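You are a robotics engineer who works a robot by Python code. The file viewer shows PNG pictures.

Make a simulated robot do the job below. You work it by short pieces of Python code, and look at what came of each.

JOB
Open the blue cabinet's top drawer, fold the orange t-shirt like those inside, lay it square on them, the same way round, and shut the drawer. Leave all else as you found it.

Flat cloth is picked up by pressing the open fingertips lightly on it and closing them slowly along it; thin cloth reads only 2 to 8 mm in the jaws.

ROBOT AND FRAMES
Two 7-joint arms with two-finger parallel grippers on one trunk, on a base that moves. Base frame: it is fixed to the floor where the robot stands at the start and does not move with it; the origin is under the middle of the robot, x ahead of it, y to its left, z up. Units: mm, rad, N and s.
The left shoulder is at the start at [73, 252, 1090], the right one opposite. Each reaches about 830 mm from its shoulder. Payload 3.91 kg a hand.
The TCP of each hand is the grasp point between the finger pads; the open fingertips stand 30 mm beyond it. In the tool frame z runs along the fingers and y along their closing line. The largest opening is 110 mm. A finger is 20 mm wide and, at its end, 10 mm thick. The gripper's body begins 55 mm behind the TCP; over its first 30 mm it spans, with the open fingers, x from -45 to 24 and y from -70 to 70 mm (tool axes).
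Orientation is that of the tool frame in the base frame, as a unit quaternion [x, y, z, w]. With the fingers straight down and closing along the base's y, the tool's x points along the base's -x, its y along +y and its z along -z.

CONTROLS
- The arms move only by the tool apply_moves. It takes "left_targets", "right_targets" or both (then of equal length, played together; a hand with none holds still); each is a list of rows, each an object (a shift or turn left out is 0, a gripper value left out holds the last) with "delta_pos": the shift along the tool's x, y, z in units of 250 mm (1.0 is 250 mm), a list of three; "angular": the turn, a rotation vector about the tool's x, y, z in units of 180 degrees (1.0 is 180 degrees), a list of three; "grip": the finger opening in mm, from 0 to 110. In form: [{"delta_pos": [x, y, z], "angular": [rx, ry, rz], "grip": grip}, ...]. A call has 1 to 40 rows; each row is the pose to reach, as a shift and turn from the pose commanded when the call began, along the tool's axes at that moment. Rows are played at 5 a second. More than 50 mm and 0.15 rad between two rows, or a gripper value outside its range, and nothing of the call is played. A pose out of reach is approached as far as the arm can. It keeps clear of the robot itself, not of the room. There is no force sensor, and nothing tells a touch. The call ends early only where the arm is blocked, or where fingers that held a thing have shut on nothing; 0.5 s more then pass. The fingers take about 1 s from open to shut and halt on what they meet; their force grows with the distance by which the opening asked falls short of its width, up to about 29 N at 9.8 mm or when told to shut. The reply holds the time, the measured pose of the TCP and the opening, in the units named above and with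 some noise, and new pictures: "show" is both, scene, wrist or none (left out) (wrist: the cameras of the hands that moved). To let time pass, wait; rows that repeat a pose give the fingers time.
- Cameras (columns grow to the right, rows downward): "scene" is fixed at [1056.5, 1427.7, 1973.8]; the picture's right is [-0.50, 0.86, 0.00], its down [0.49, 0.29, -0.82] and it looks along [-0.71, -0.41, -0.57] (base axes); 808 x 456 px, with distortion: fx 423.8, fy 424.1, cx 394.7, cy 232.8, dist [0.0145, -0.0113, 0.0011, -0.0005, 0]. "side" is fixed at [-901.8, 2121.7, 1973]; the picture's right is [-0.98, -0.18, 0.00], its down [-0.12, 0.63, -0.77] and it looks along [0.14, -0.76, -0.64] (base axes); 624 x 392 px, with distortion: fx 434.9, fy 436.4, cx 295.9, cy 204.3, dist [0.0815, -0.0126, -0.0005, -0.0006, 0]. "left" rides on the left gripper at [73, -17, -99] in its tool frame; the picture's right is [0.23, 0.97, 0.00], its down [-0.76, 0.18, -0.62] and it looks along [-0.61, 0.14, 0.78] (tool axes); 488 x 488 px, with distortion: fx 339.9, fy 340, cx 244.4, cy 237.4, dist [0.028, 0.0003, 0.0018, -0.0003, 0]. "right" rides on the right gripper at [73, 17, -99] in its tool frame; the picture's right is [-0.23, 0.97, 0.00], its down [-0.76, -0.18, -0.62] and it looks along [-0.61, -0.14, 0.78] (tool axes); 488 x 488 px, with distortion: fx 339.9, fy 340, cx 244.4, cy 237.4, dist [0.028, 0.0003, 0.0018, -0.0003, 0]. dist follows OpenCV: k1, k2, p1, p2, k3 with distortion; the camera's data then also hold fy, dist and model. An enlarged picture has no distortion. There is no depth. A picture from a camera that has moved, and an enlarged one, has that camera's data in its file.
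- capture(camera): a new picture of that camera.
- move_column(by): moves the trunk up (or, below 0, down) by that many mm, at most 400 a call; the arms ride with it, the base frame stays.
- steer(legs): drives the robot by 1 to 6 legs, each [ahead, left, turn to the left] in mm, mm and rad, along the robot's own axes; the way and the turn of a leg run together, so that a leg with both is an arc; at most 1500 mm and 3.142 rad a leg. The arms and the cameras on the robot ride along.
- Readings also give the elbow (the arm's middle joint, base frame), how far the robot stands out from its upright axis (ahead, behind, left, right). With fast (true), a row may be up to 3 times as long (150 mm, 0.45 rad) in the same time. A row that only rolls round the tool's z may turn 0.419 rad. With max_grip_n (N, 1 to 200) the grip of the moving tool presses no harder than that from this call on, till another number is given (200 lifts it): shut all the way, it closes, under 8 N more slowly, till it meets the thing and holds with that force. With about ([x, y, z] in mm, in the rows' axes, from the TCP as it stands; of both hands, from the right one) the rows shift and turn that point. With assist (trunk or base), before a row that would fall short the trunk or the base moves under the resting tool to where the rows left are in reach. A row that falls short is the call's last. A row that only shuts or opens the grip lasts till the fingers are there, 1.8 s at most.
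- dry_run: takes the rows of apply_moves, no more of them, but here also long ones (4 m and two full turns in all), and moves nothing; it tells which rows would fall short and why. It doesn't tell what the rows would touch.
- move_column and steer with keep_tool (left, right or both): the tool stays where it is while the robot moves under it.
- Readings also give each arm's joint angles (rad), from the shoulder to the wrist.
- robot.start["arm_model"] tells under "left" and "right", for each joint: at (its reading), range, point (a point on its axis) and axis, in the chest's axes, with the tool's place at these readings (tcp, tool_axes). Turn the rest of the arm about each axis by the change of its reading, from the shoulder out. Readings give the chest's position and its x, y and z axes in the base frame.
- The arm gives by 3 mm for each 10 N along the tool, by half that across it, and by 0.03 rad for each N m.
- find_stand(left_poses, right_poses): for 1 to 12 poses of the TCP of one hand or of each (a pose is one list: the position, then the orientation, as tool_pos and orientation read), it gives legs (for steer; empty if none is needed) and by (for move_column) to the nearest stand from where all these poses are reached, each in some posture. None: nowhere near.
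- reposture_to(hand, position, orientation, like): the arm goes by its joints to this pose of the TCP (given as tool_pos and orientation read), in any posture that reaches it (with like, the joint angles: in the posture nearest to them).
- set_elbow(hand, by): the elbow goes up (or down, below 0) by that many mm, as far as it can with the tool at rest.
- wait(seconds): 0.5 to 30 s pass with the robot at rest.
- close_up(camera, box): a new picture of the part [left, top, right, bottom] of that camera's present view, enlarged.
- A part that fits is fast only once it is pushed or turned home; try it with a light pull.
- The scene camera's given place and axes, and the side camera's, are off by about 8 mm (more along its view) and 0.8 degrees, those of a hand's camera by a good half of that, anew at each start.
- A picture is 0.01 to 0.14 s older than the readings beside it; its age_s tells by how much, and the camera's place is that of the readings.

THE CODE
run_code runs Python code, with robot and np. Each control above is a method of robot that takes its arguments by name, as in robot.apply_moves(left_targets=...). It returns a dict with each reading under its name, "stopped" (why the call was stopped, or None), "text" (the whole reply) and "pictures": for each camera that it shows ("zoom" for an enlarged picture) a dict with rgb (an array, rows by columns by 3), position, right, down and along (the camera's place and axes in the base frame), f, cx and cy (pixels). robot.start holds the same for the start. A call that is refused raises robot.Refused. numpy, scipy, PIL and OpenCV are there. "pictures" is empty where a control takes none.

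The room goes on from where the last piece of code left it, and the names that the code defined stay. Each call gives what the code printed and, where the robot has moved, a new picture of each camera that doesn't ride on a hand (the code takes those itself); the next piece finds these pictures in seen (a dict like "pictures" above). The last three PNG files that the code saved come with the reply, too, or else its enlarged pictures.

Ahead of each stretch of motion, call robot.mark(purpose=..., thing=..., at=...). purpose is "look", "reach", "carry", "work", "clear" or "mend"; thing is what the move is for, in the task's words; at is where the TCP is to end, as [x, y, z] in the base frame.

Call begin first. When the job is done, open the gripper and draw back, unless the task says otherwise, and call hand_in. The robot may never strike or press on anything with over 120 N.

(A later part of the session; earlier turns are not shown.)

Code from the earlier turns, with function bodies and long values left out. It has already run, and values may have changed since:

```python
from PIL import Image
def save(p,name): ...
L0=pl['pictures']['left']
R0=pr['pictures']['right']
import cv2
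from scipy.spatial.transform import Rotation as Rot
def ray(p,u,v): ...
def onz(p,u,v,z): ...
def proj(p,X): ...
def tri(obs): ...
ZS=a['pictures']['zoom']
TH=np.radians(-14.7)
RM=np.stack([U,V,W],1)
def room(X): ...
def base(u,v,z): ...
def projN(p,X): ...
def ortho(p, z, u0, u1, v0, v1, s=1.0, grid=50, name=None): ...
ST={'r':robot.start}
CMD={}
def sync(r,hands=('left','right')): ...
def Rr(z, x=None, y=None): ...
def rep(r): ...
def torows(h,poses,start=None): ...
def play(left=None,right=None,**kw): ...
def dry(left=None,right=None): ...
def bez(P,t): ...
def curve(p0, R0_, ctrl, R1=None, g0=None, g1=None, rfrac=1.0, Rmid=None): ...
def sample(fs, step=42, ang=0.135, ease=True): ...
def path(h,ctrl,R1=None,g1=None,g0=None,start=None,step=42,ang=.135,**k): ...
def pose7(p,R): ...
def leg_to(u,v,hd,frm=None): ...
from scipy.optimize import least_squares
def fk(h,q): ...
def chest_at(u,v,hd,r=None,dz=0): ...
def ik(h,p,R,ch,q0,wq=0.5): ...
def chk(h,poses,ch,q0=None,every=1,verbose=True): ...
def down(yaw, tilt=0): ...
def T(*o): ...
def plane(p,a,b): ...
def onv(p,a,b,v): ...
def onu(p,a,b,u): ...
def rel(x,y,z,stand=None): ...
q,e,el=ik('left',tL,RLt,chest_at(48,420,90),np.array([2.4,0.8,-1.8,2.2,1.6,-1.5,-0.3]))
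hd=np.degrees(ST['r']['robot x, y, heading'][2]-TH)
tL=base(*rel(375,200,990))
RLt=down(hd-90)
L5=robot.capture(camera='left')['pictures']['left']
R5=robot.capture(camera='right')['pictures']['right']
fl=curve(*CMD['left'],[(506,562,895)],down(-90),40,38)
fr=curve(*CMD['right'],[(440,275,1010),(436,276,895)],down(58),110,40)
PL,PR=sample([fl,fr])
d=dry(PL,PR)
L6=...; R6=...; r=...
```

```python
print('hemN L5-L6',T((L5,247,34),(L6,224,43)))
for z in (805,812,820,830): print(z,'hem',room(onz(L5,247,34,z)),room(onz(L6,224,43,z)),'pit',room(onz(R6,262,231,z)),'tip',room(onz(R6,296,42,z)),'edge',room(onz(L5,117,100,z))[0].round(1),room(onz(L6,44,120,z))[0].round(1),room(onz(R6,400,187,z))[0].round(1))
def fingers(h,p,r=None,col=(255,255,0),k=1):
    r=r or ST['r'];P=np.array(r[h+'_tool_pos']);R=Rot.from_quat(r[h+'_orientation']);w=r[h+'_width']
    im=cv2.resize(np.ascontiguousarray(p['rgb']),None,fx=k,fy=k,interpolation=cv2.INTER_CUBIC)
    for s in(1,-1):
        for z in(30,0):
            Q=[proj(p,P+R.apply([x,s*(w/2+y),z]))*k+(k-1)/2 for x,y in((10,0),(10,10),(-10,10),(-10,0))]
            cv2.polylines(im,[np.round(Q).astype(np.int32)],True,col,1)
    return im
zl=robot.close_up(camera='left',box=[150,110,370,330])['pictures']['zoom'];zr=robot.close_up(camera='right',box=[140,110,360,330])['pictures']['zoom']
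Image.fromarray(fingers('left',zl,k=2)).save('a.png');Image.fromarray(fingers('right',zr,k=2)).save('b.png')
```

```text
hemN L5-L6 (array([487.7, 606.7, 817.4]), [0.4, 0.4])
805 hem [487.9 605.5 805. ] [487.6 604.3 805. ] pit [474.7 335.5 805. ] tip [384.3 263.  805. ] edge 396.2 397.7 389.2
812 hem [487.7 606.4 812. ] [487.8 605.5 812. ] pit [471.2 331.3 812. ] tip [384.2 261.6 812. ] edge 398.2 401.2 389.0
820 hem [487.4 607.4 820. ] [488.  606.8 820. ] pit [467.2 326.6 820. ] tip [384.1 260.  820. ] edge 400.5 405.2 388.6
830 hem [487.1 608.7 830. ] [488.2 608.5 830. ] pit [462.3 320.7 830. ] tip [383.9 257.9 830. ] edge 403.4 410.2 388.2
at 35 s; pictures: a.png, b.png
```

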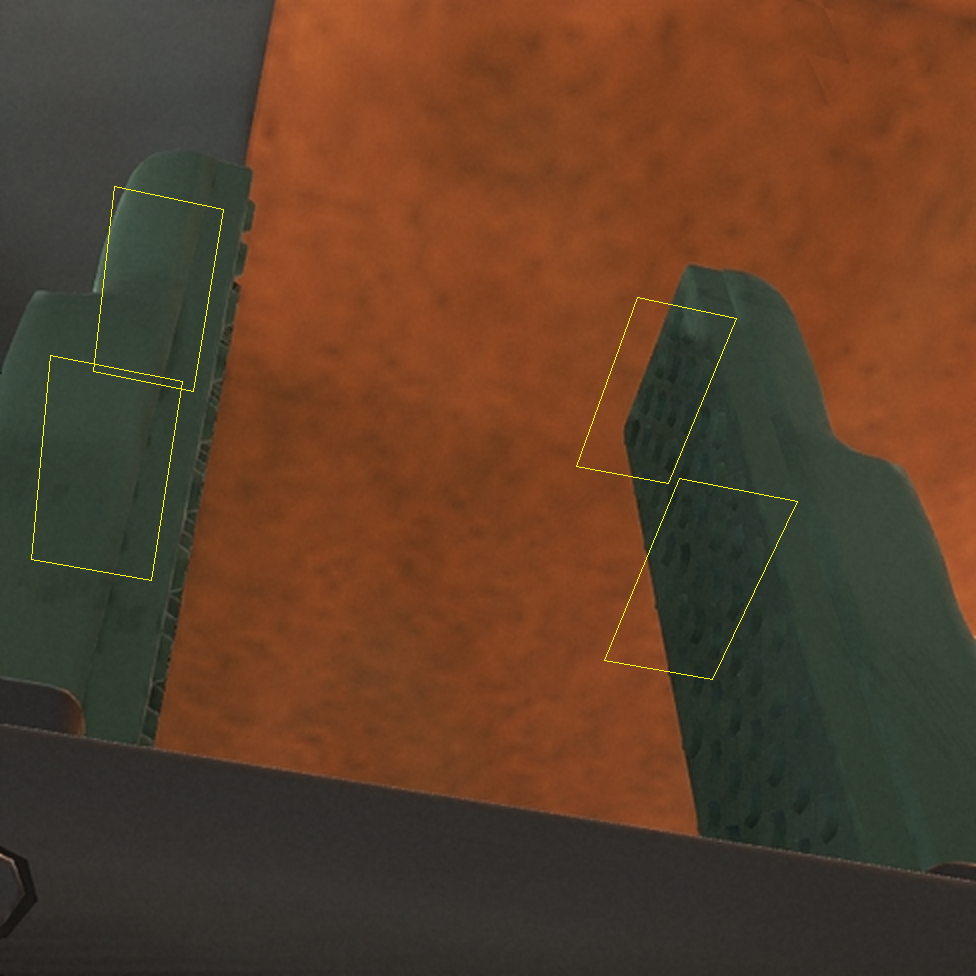

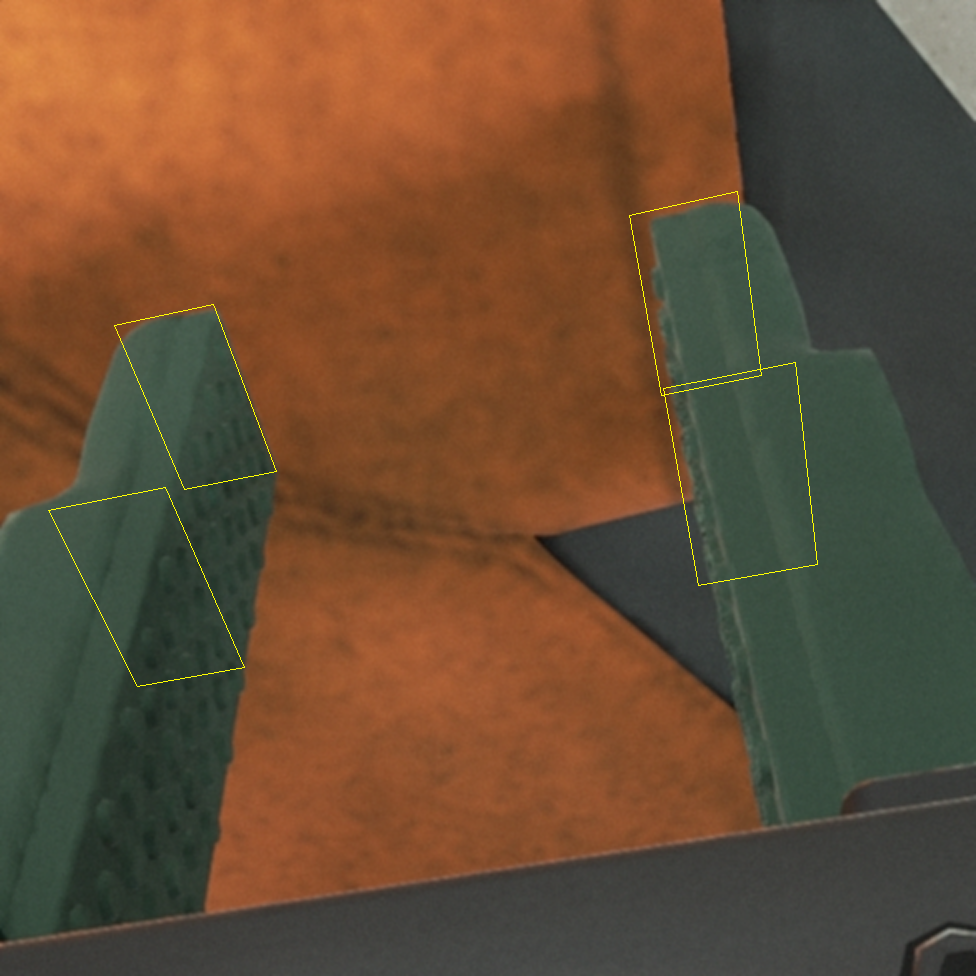

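```python
def crop(p,box,k=6):
    return np.array(Image.fromarray(p['rgb']).crop(box).resize(((box[2]-box[0])*k,(box[3]-box[1])*k),Image.BICUBIC))
top=np.hstack([crop(L0,(70,110,150,190)),crop(L0,(350,170,430,250))])
bot=np.hstack([crop(R0,(70,180,150,260)),crop(R0,(350,120,430,200))])
Image.fromarray(np.clip(np.vstack([top,bot])*1.3,0,255).astype(np.uint8)).save('a.png')
```

```text
at 35 s; pictures: a.png
```

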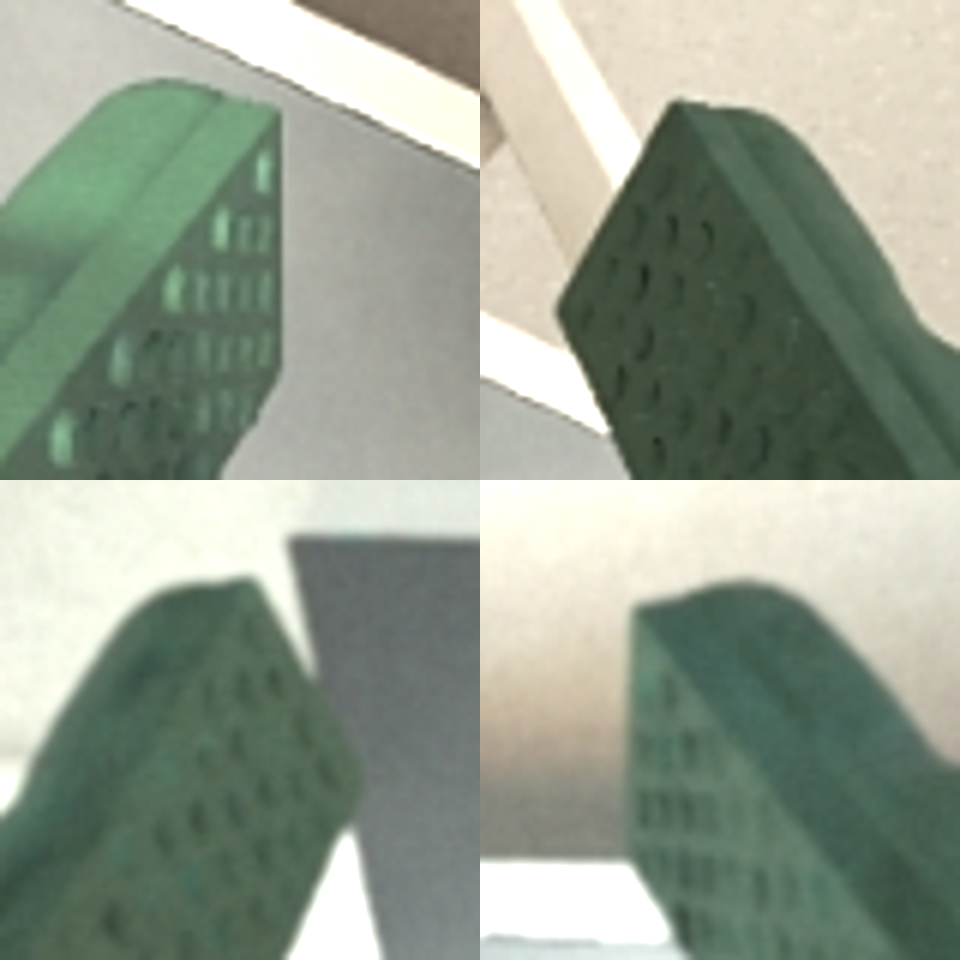

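```python
def c2(x,y,x0,y0): return (x0+x/6-.5,y0+y/6-.5)
r0=robot.start;r6=ST['r']
OBS={'left':[(L0,r0,(10,-1),c2(280,106,70,110)),(L0,r0,(-10,-1),c2(281,372,70,110)),(L0,r0,(10,1),c2(198,98,350,170)),(L0,r0,(-10,1),c2(76,312,350,170)),
  (zl,r6,(10,-1),(125.5,83)),(zl,r6,(10,1),(344.5,132)),(zl,r6,(-10,1),(311.5,214))],
 'right':[(R0,r0,(10,-1),c2(250,94,70,180)),(R0,r0,(-10,-1),c2(364,305,70,180)),(R0,r0,(10,1),c2(153,126,350,120)),(R0,r0,(-10,1),c2(148,382,350,120)),
  (zr,r6,(10,-1),(107.5,154)),(zr,r6,(-10,-1),(138,237)),(zr,r6,(10,1),(326,109))]}
def corr(p,x):
    A=np.stack([p['right'],p['down'],p['along']],1);q=dict(p)
    q['position']=np.array(p['position'])+A@x[:3];B=A@Rot.from_rotvec(x[3:6]).as_matrix()
    q['right'],q['down'],q['along']=B.T;return q
CAL={}
for h in OBS:
    def f(x):
        e=[]
        for p,r,(xx,s),uv in OBS[h]:
            X=np.array(r[h+'_tool_pos'])+Rot.from_quat(r[h+'_orientation']).apply([xx,s*(r[h+'_width']/2+x[6]),30])
            e+=list((proj(corr(p,x),X)-uv)/p['f']*340/1.0)
        return np.r_[e,x[:3]/3,x[3:6]/.006,x[6]/1]
    s=least_squares(f,np.zeros(7));CAL[h]=s.x;print(h,np.round(s.x[:3],2).tolist(),np.round(np.degrees(s.x[3:6]),2).tolist(),round(s.x[6],2),s.fun[:14])
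def cl(p):return corr(p,CAL['left'])
def cr(p):return corr(p,CAL['right'])
print('hemN L5-L6',T((cl(L5),247,34),(cl(L6),224,43)))
for z in (800,805,812,820): print(z,'hem',room(onz(cl(L5),247,34,z)),room(onz(cl(L6),224,43,z)),'side',room(onz(cl(L6),187,275,z)),'pit',room(onz(cr(R6),262,231,z)),'tip',room(onz(cr(R6),296,42,z)),'cuff',room(onz(cr(R6),307,155,z)),'edge',room(onz(cl(L5),117,100,z))[:2],room(onz(cl(L6),44,120,z))[:2],room(onz(cr(R6),400,187,z))[:2])
```

```text
left [-3.59, 2.58, 0.98] [-0.2, 0.15, -0.08] 1.18 [ 0.9 -1.1  0.8  0.1  0.9 -1.1  0.7 -0.5 -1.6  0.7 -1.1  0.2 -0.9  1.9]
right [-1.4, 0.21, 0.84] [-0.07, 0.33, -0.06] 0.91 [ 1.3  1.6  1.8  1.8  0.5  1.1  0.7  2.  -1.7 -2.  -1.2 -1.5 -1.4 -2.7]
hemN L5-L6 (array([485.3, 602.7, 818.8]), [0.2, 0.2])
800 hem [485.8 600.4 800. ] [485.1 599.4 800. ] side [486.6 431.8 800. ] pit [477.6 338.9 800. ] tip [385.3 264.2 800. ] cuff [418.6 315.5 800. ] edge [392.4 530.6] [392.4 537.9] [389.9 375.6]
805 hem [485.6 601.1 805. ] [485.2 600.2 805. ] side [486.7 437.  805. ] pit [475.2 335.9 805. ] tip [385.2 263.1 805. ] cuff [417.6 313.1 805. ] edge [393.8 532.5] [394.9 540.3] [389.7 371.7]
812 hem [485.4 602.  812. ] [485.3 601.4 812. ] side [486.8 444.2 812. ] pit [471.7 331.7 812. ] tip [385.2 261.7 812. ] cuff [416.3 309.8 812. ] edge [395.8 535.1] [398.4 543.7] [389.5 366.2]
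820 hem [485.1 603.1 820. ] [485.4 602.7 820. ] side [486.9 452.5 820. ] pit [467.8 327.  820. ] tip [385.1 260.  820. ] cuff [414.9 306.  820. ] edge [398.1 538.1] [402.4 547.6] [389.2 359.9]
at 35 s; pictures: none, as the robot has not moved
```

```python
fl=curve(*CMD['left'],[(503,579,875),(503,579,850)],down(-90),38,33)
fr=curve(*CMD['right'],[(428,295,875),(428,295,850)],down(57),40,34)
PL,PR=sample([fl,fr],step=25)
r=play(PL,PR,show='wrist');L7=r['pictures']['left'];R7=r['pictures']['right']
def big(p,name,k=2,gain=1.0): Image.fromarray(np.clip(p['rgb']*gain,0,255).astype(np.uint8)).resize((p['rgb'].shape[1]*k,p['rgb'].shape[0]*k),Image.BICUBIC).save(name)
big(L7,'l.png');big(R7,'r.png')
```

```text
t=35.9 stopped=None robot(room)=[122.4 380.4] hd=-0.7 chest=[ 175.6  376.3 1100.3] travel=[-355.0, 160.0]
 left [502.8 579.  849.5] w=33.8 z=[-0.0, -0.0, -1.0] x=[0.0, 1.0, -0.0] elbow=[ 423.4  872.9 1093. ] q=[2.15, 0.92, -1.8, 2.31, 1.46, -1.4, -0.17]
 right [428.1 295.3 849.8] w=35.0 z=[0.0, 0.0, -1.0] x=[-0.54, -0.84, 0.0] elbow=[ 498.    -2.6 1076. ] q=[2.07, 0.47, -1.74, 2.37, 1.43, -1.47, 0.9]
at 36 s; pictures: scene, side, l.png, r.png
```

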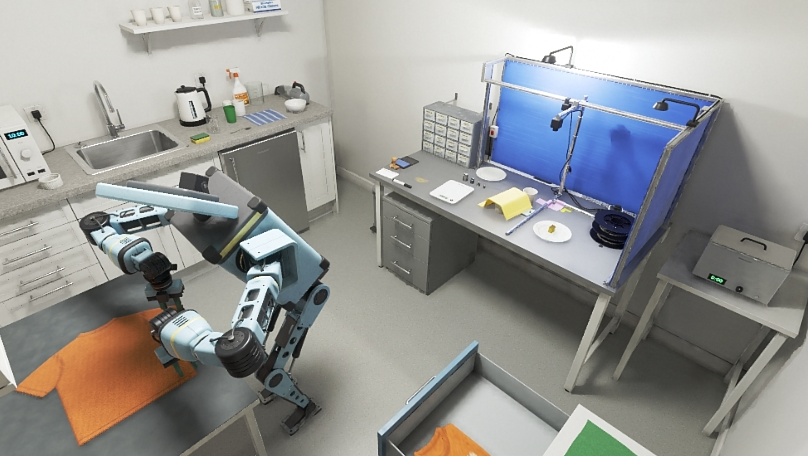

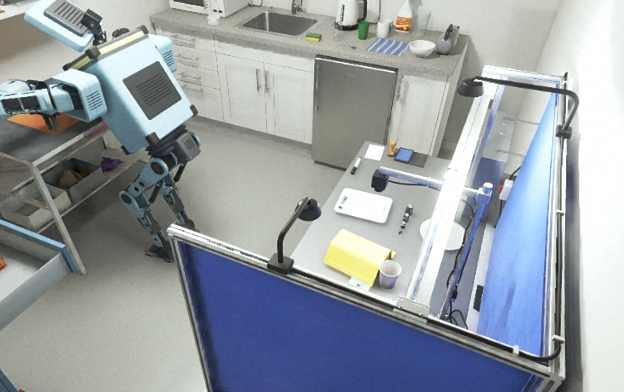

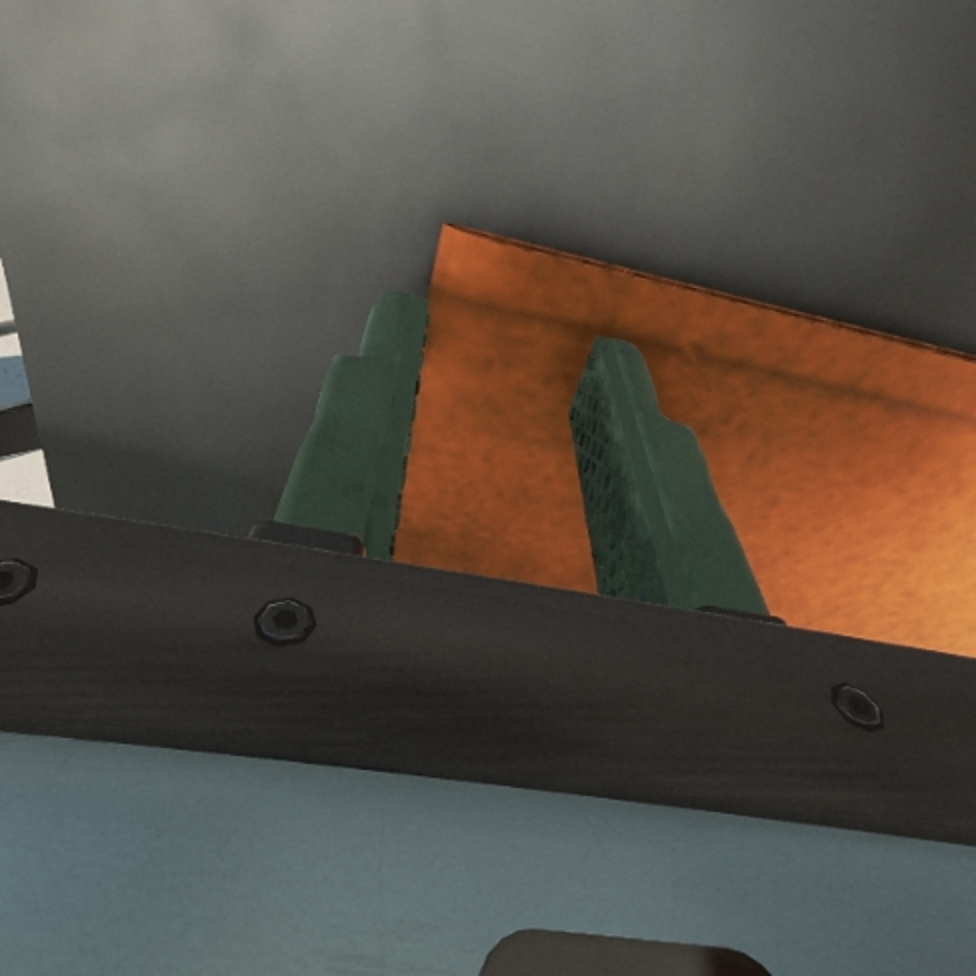

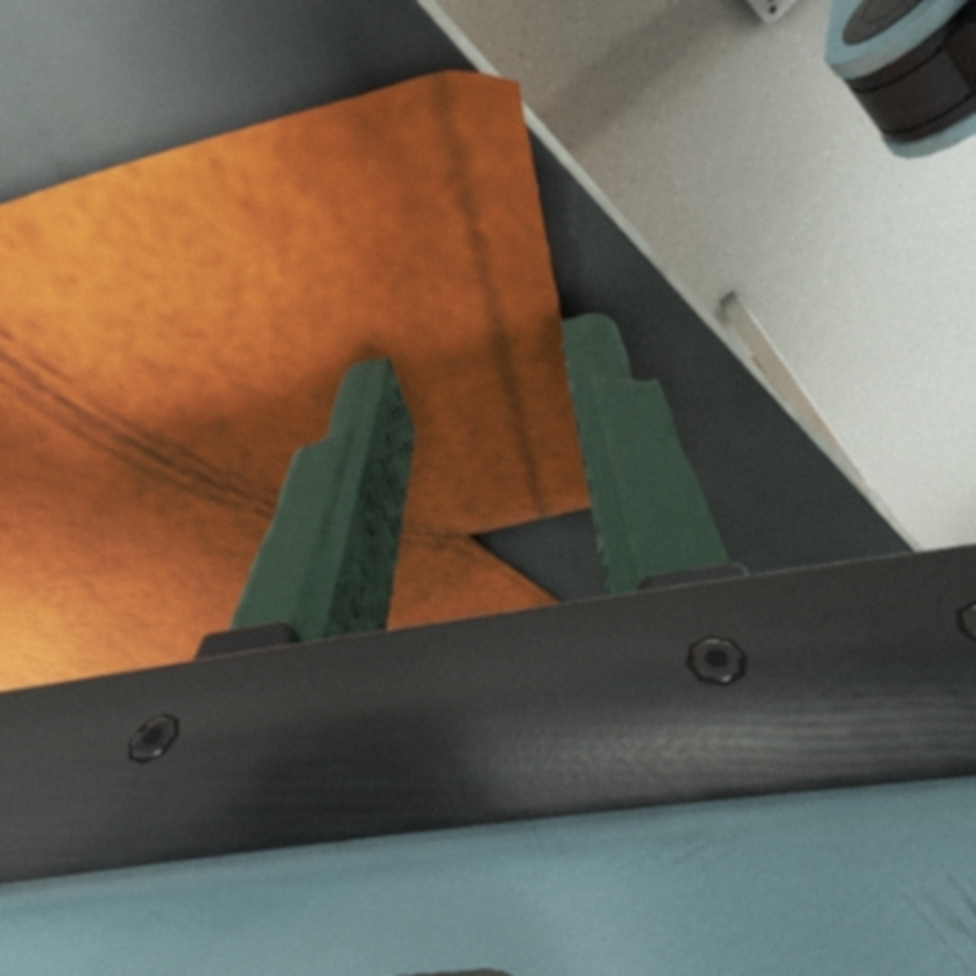

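```python
print('hem',T((cl(L6),224,43),(cl(L7),221.3,111.7)),T((cl(L5),247,34),(cl(L7),221.3,111.7)))
print('pit',T((cr(R6),262,231),(cr(R7),235.5,267.5)),'tip',T((cr(R6),296,42),(cr(R7),259,41)))
```

```text
hem (array([485.2, 600.5, 806.9]), [0.0, 0.0]) (array([485.3, 602. , 811.2]), [0.2, 0.2])
pit (array([476.7, 337.7, 801.8]), [0.0, 0.0]) tip (array([385.3, 263.2, 805.2]), [0.1, 0.1])
at 36 s; pictures: none, as the robot has not moved
```

```python
def at(h,u,v,z,R=None,g=None): return (base(u,v,z),CMD[h][1] if R is None else R,g)
PL=[at('left',504,579,z) for z in(840,834,830)];PR=[at('right',429,294.5,z) for z in(840,834,830)]
r=play(PL,PR,show='wrist');L8=r['pictures']['left'];R8=r['pictures']['right']
def pair(a,b,name,box=(100,80,400,330),k=2.5):
    ims=[np.array(Image.fromarray(p['rgb']).crop(box).resize((int((box[2]-box[0])*k),int((box[3]-box[1])*k)),Image.BICUBIC)) for p in(a,b)]
    Image.fromarray(np.hstack(ims)).save(name)
pair(L8,R8,'a.png')
```

```text
t=37.1 stopped=None robot(room)=[122.4 380.4] hd=-0.7 chest=[ 174.5  376.  1100.5] travel=[-355.0, 160.0]
 left [505.7 579.3 834.9] w=30.7 z=[0.01, -0.0, -1.0] x=[0.0, 1.0, -0.0] elbow=[ 425.   871.2 1084.9] q=[2.11, 0.92, -1.82, 2.29, 1.41, -1.38, -0.17]
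 right [428.5 294.6 831.6] w=32.3 z=[0.0, -0.0, -1.0] x=[-0.54, -0.84, -0.0] elbow=[ 497.2   -3.9 1064. ] q=[2.04, 0.47, -1.77, 2.35, 1.36, -1.45, 0.9]
at 37 s; pictures: scene, side, a.png
```

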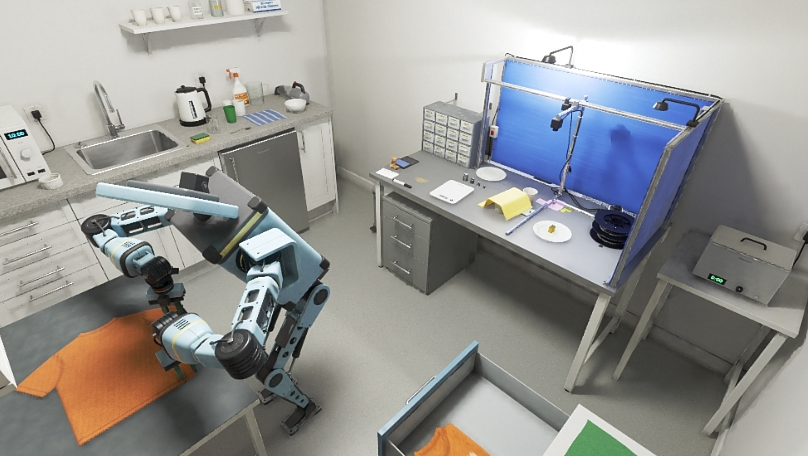

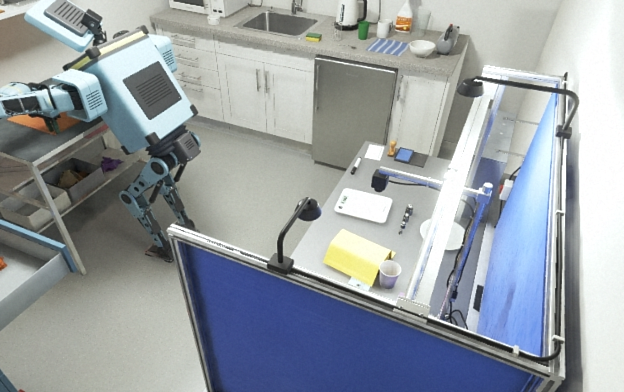

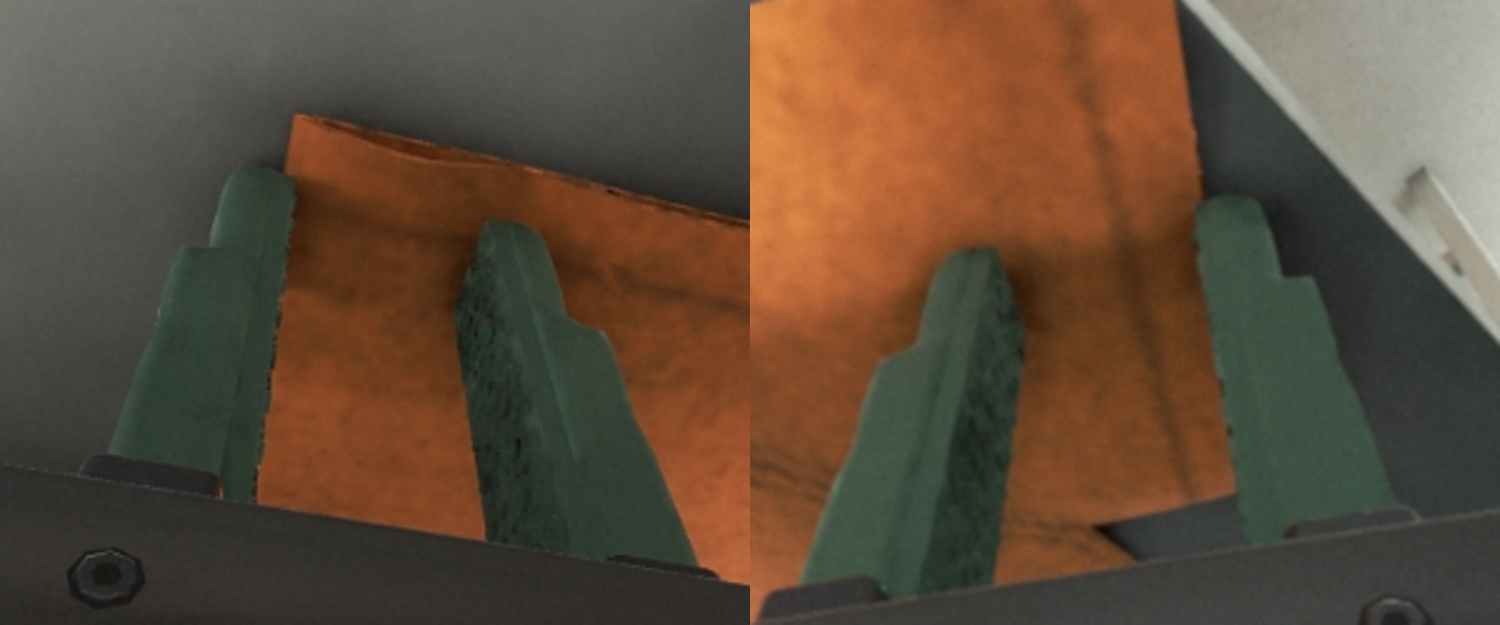

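```python
robot.mark(purpose='work',thing="orange t-shirt, fold near side in",at=base(610,579,850).tolist())
gs=[27,22,17,12.5,0,0]
fs=[.15,.35,.55,.7,1,1]
PL=[at('left',504+10*f,579,832.5,g=g) for g,f in zip(gs,fs)]
PR=[at('right',429+8.4*f,294.5-5.5*f,829.3,g=g) for g,f in zip(gs,fs)]
r=play(PL,PR,show='wrist');L9=r['pictures']['left'];R9=r['pictures']['right'];pair(L9,R9,'a.png')
```

```text
t=38.7 stopped=None robot(room)=[122.3 380.5] hd=-0.7 chest=[ 174.3  376.3 1101.1] travel=[-355.0, 160.0]
 left [512.8 578.8 835.6] w=2.2 z=[-0.01, -0.0, -1.0] x=[0.0, 1.0, -0.0] elbow=[ 427.6  869.  1085.9] q=[2.11, 0.9, -1.81, 2.26, 1.43, -1.39, -0.2]
 right [436.1 289.8 831.4] w=2.4 z=[0.0, 0.0, -1.0] x=[-0.54, -0.84, -0.0] elbow=[ 495.   -10.6 1068.9] q=[2.05, 0.49, -1.78, 2.34, 1.37, -1.43, 0.86]
at 39 s; pictures: scene, side, a.png
```

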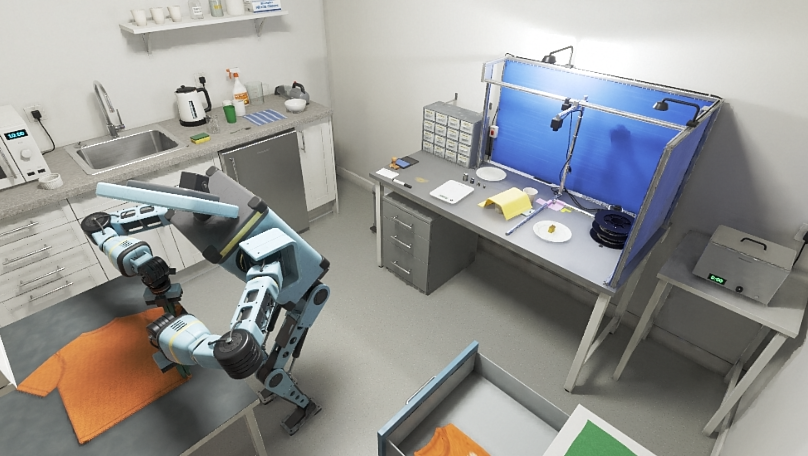

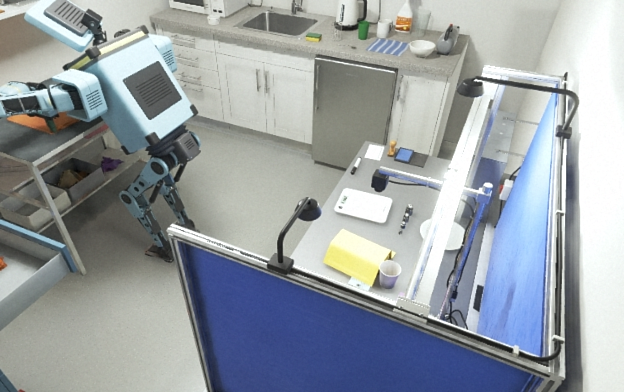

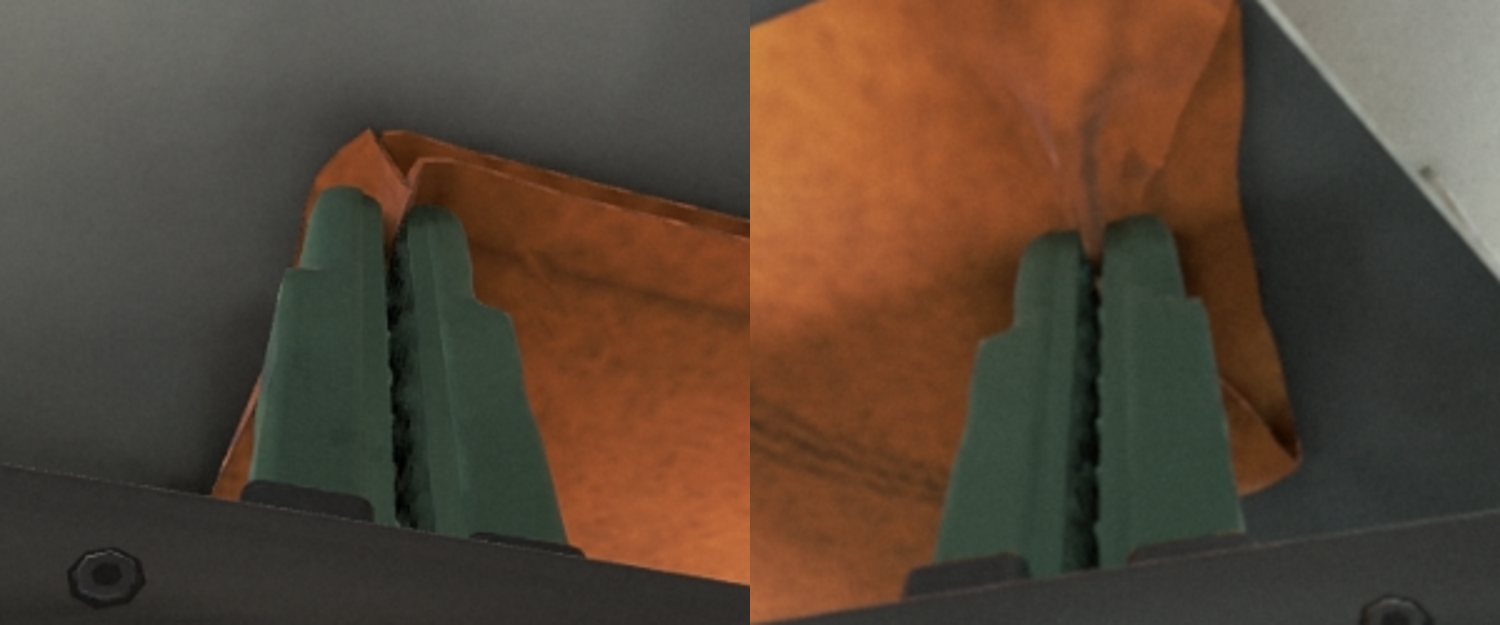

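```python
def tip(h):
    p,R=CMD[h];return room(p+R.apply([0,0,30]))
def roomrot(axis,deg): return Rot.from_rotvec(RM@np.array(axis,float)*np.radians(deg))
def arc(a,b,H,Rf,t0=0,t1=1):
    a=np.array(a,float);b=np.array(b,float)
    def f(t):
        t=t0+(t1-t0)*t;s=(1-np.cos(np.pi*t))/2
        s=.75*s+.25*t
        p=a+(b-a)*s+np.array([0,0,H*np.sin(np.pi*t)]);R=Rf(t)
        return base(*p)-R.apply([0,0,30]),R,None
    return f
aL=np.array([513,579,805.]);bL=np.array([634,579,822.])
aR=np.array([436.5,289.5,801.5]);bR=np.array([680,293,822.])
RfL=lambda t: roomrot([0,1,0],22*t)*down(-90)
RfR=lambda t: roomrot([0,1,0],22*t)*down(57+60*t)
print(RM.T@RfL(1).apply([0,0,1]))
PL,PR=sample([arc(aL,bL,45,RfL,0,.5),arc(aR,bR,98,RfR,0,.5)],step=20,ang=.1)
PL2,PR2=sample([arc(aL,bL,45,RfL,.5,1),arc(aR,bR,98,RfR,.5,1)],step=20,ang=.1)
d=dry(PL+PL2,PR+PR2)
if 'every row' in d['text']:
    r=play(PL,PR,show='wrist');La=r['pictures']['left'];Ra=r['pictures']['right'];pair(La,Ra,'a.png',box=(0,0,488,340),k=1.6)
    z=robot.close_up(camera='scene',box=[0,290,215,456])['pictures']['zoom'];save(z,'b.png')
    z=robot.close_up(camera='side',box=[0,70,130,150])['pictures']['zoom'];save(z,'c.png')
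```

```text
[-0.4 -0.  -0.9]
DRY: every row is in reach
t=41.1 stopped=None robot(room)=[122.4 380.4] hd=-0.7 chest=[ 175.4  376.2 1101.1] travel=[-355.0, 160.0]
 left [579.9 579.  887.7] w=2.2 z=[-0.19, -0.0, -0.98] x=[0.0, 1.0, -0.0] elbow=[ 453.9  839.8 1108.2] q=[2.19, 0.79, -1.73, 1.89, 1.77, -1.54, -0.48]
 right [564.3 291.1 939.4] w=2.2 z=[-0.2, 0.0, -0.98] x=[-0.05, -1.0, 0.01] elbow=[ 499.5   -0.3 1114.1] q=[2.17, 0.46, -1.56, 1.8, 1.84, -1.65, -0.18]
at 41 s; pictures: scene, side, a.png, b.png, c.png
```

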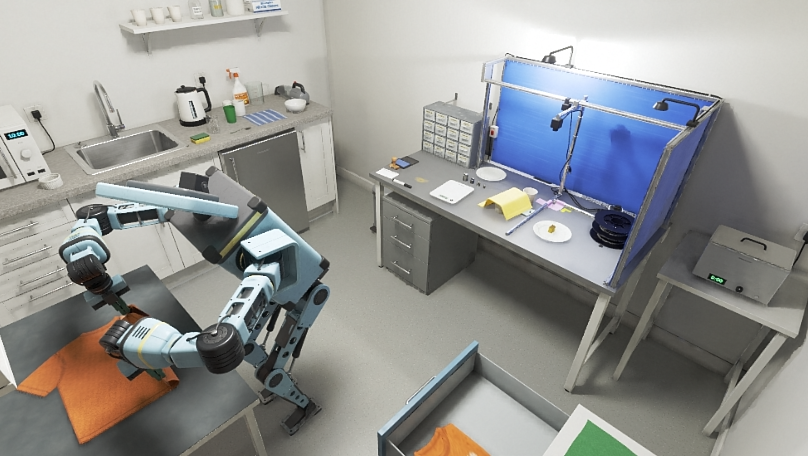

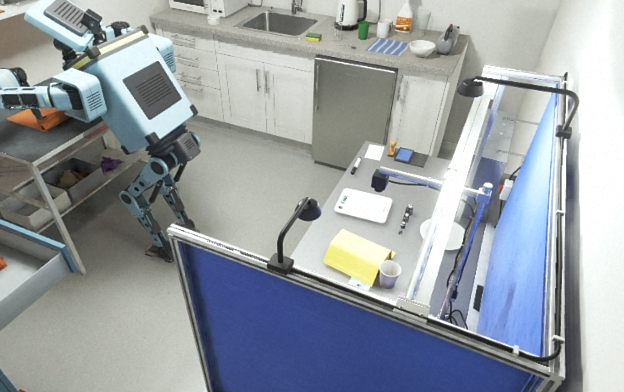

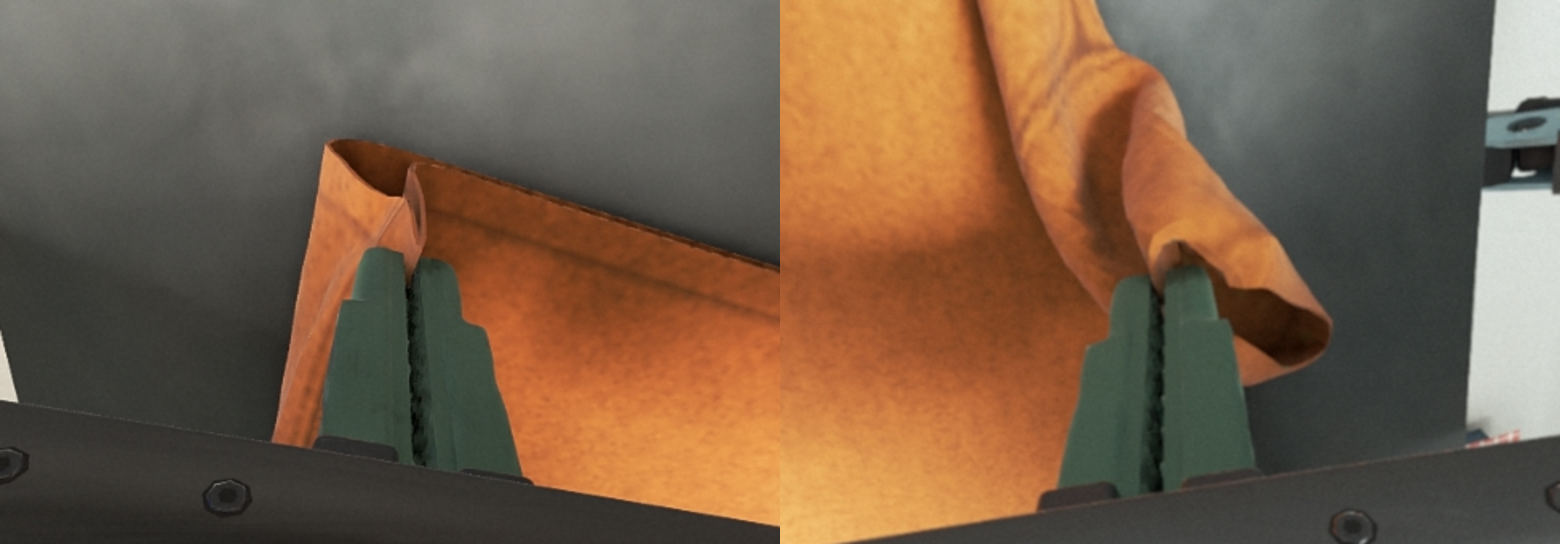

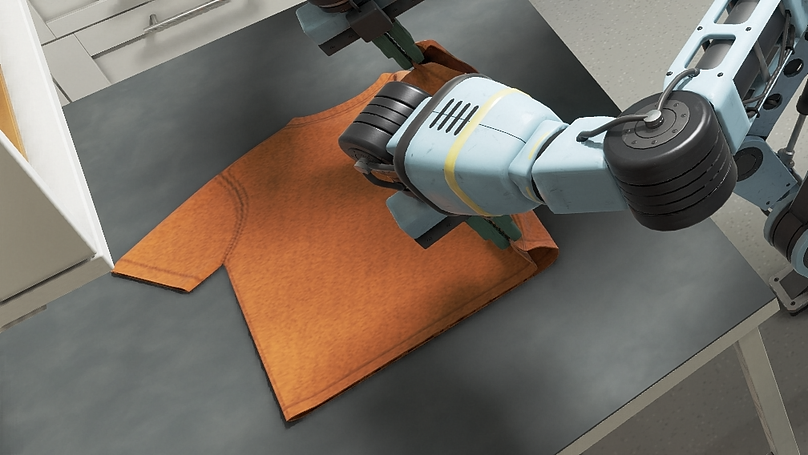

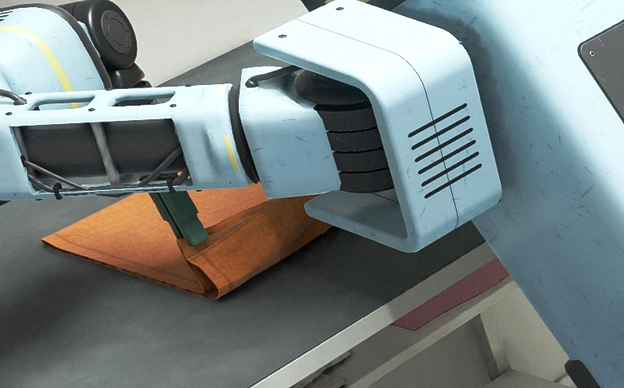

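```python
r=play(PL2,PR2,show='wrist');Lb=r['pictures']['left'];Rb=r['pictures']['right'];pair(Lb,Rb,'a.png',box=(0,0,488,340),k=1.6)
z=robot.close_up(camera='scene',box=[0,290,215,456])['pictures']['zoom'];save(z,'b.png')
z=robot.close_up(camera='side',box=[0,70,130,150])['pictures']['zoom'];save(z,'c.png')
```

```text
t=43.7 stopped=None robot(room)=[122.4 380.4] hd=-0.7 chest=[ 175.4  376.3 1101.2] travel=[-355.0, 160.0]
 left [645.9 578.4 849.1] w=2.2 z=[-0.37, -0.0, -0.93] x=[0.0, 1.0, -0.0] elbow=[ 491.7  782.4 1082. ] q=[2.09, 0.58, -1.76, 1.4, 1.88, -1.64, -0.76]
 right [691.  293.2 849.6] w=2.2 z=[-0.38, -0.0, -0.93] x=[0.42, -0.89, -0.17] elbow=[ 520.7  103.5 1054.8] q=[2.0, 0.14, -1.59, 0.91, 1.77, -1.76, -1.26]
at 44 s; pictures: scene, side, a.png, b.png, c.png
```

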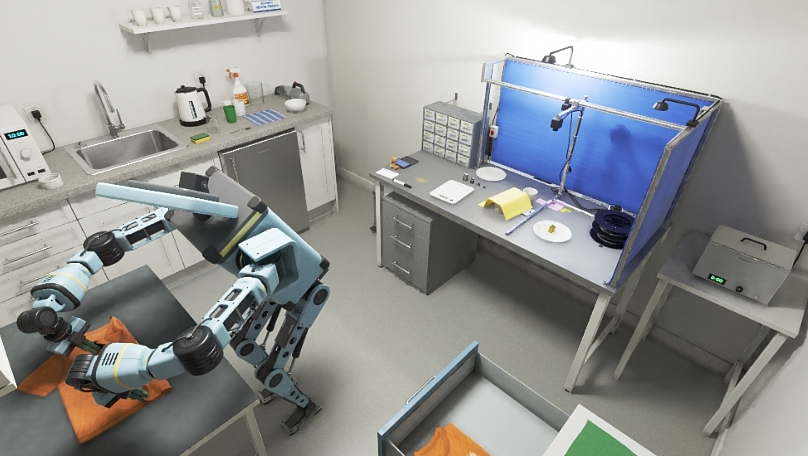

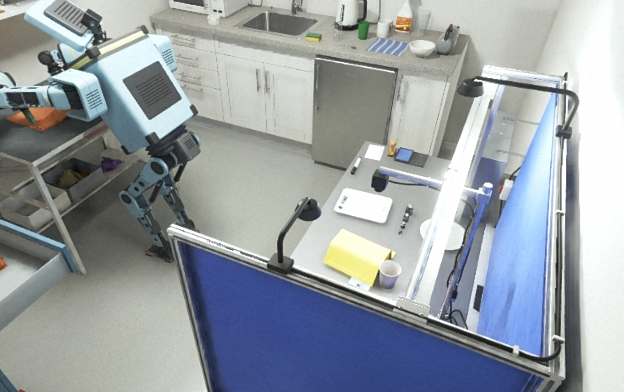

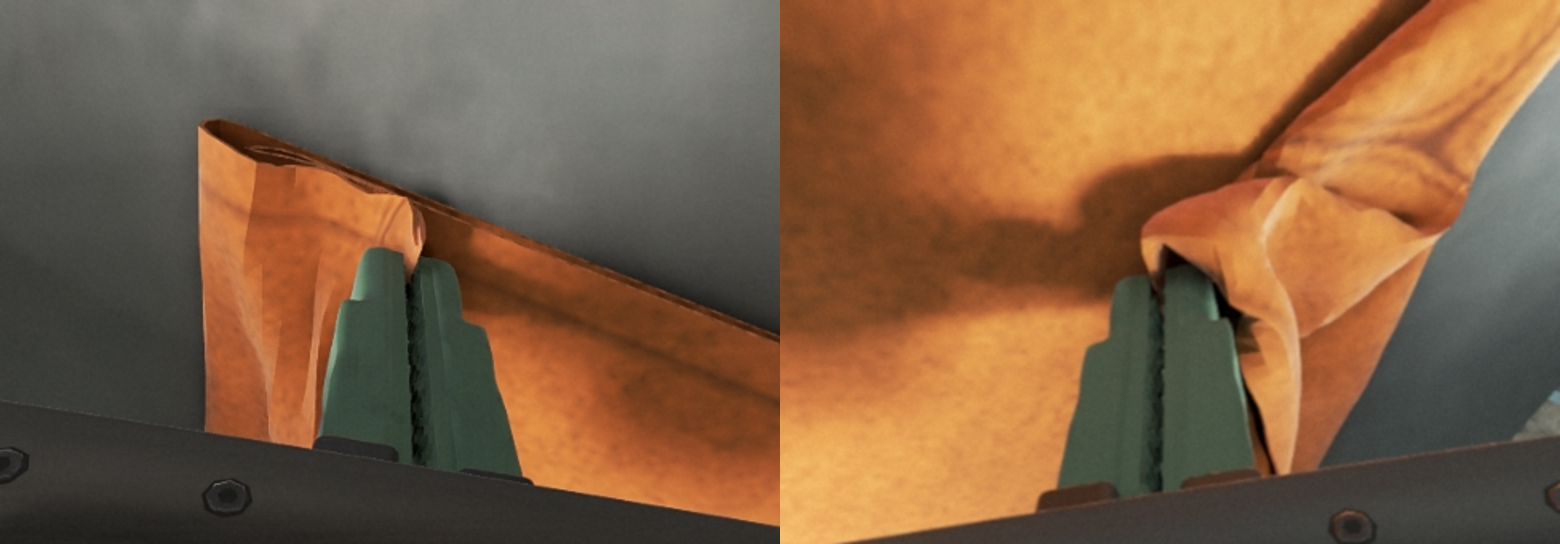

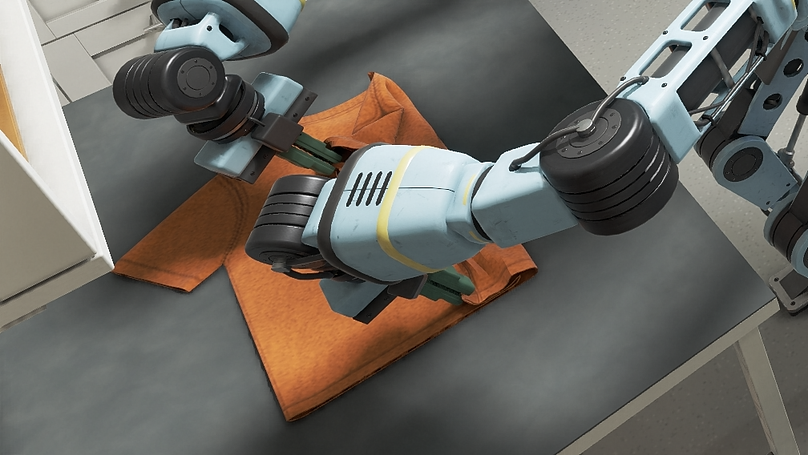

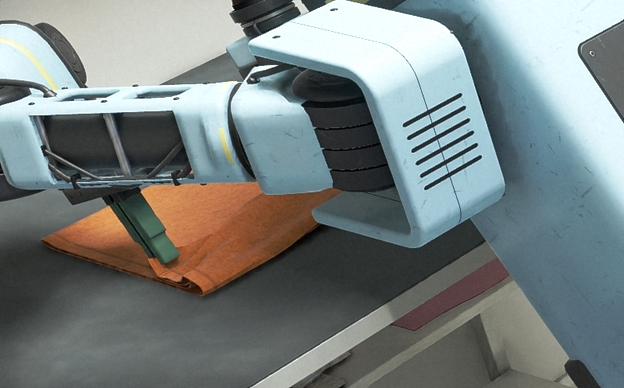

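```python
a=ortho(cl(Lb),810,480,780,380,680,s=2,grid=25,name='a.png');b=ortho(cr(Rb),810,480,780,100,480,s=2,grid=25,name='b.png')
z=robot.close_up(camera='scene',box=[75,305,155,350])['pictures']['zoom'];save(z,'c.png')
```

```text
at 44 s; pictures: a.png, b.png, c.png
```

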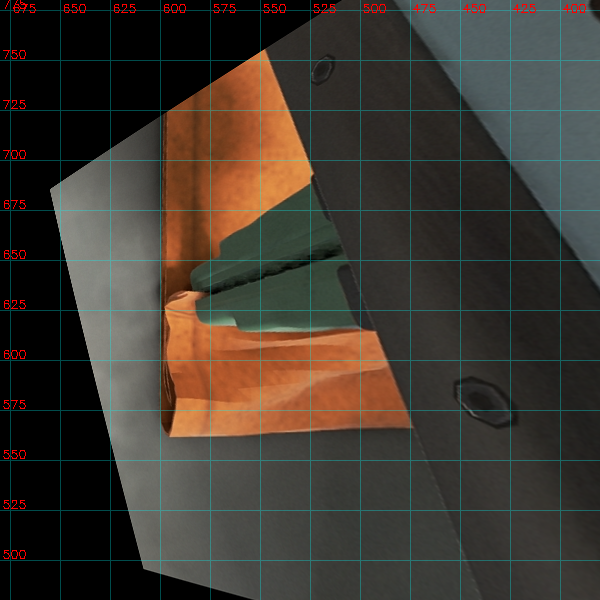

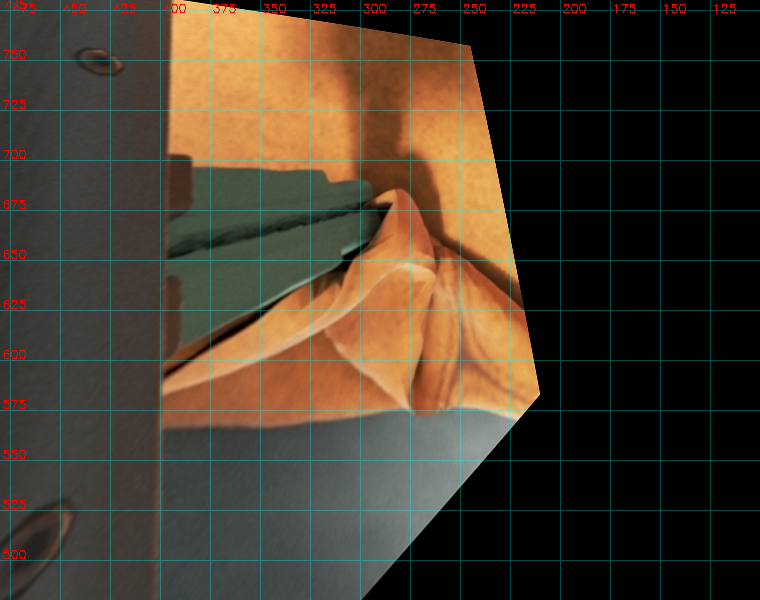

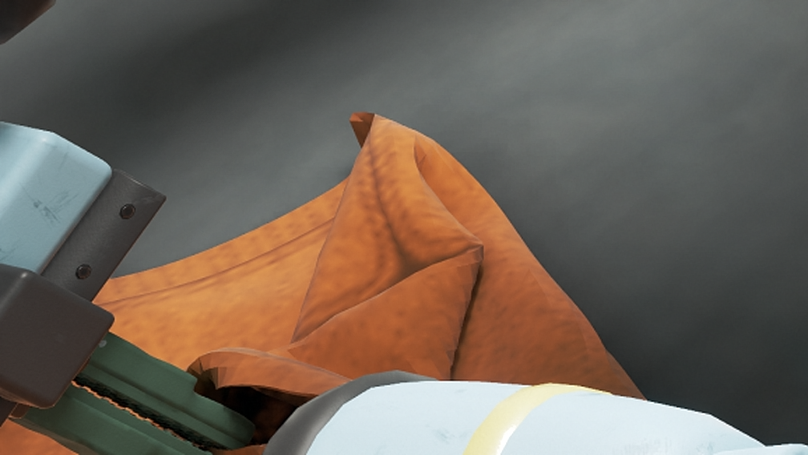

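```python
a=ortho(z,820,480,760,80,330,s=2.5,grid=25,name='a.png');b=ortho(ZS,820,480,760,80,330,s=2.5,grid=25,name='b.png')
big(Rb,'c.png')
```

```text
at 44 s; pictures: a.png, b.png, c.png
```

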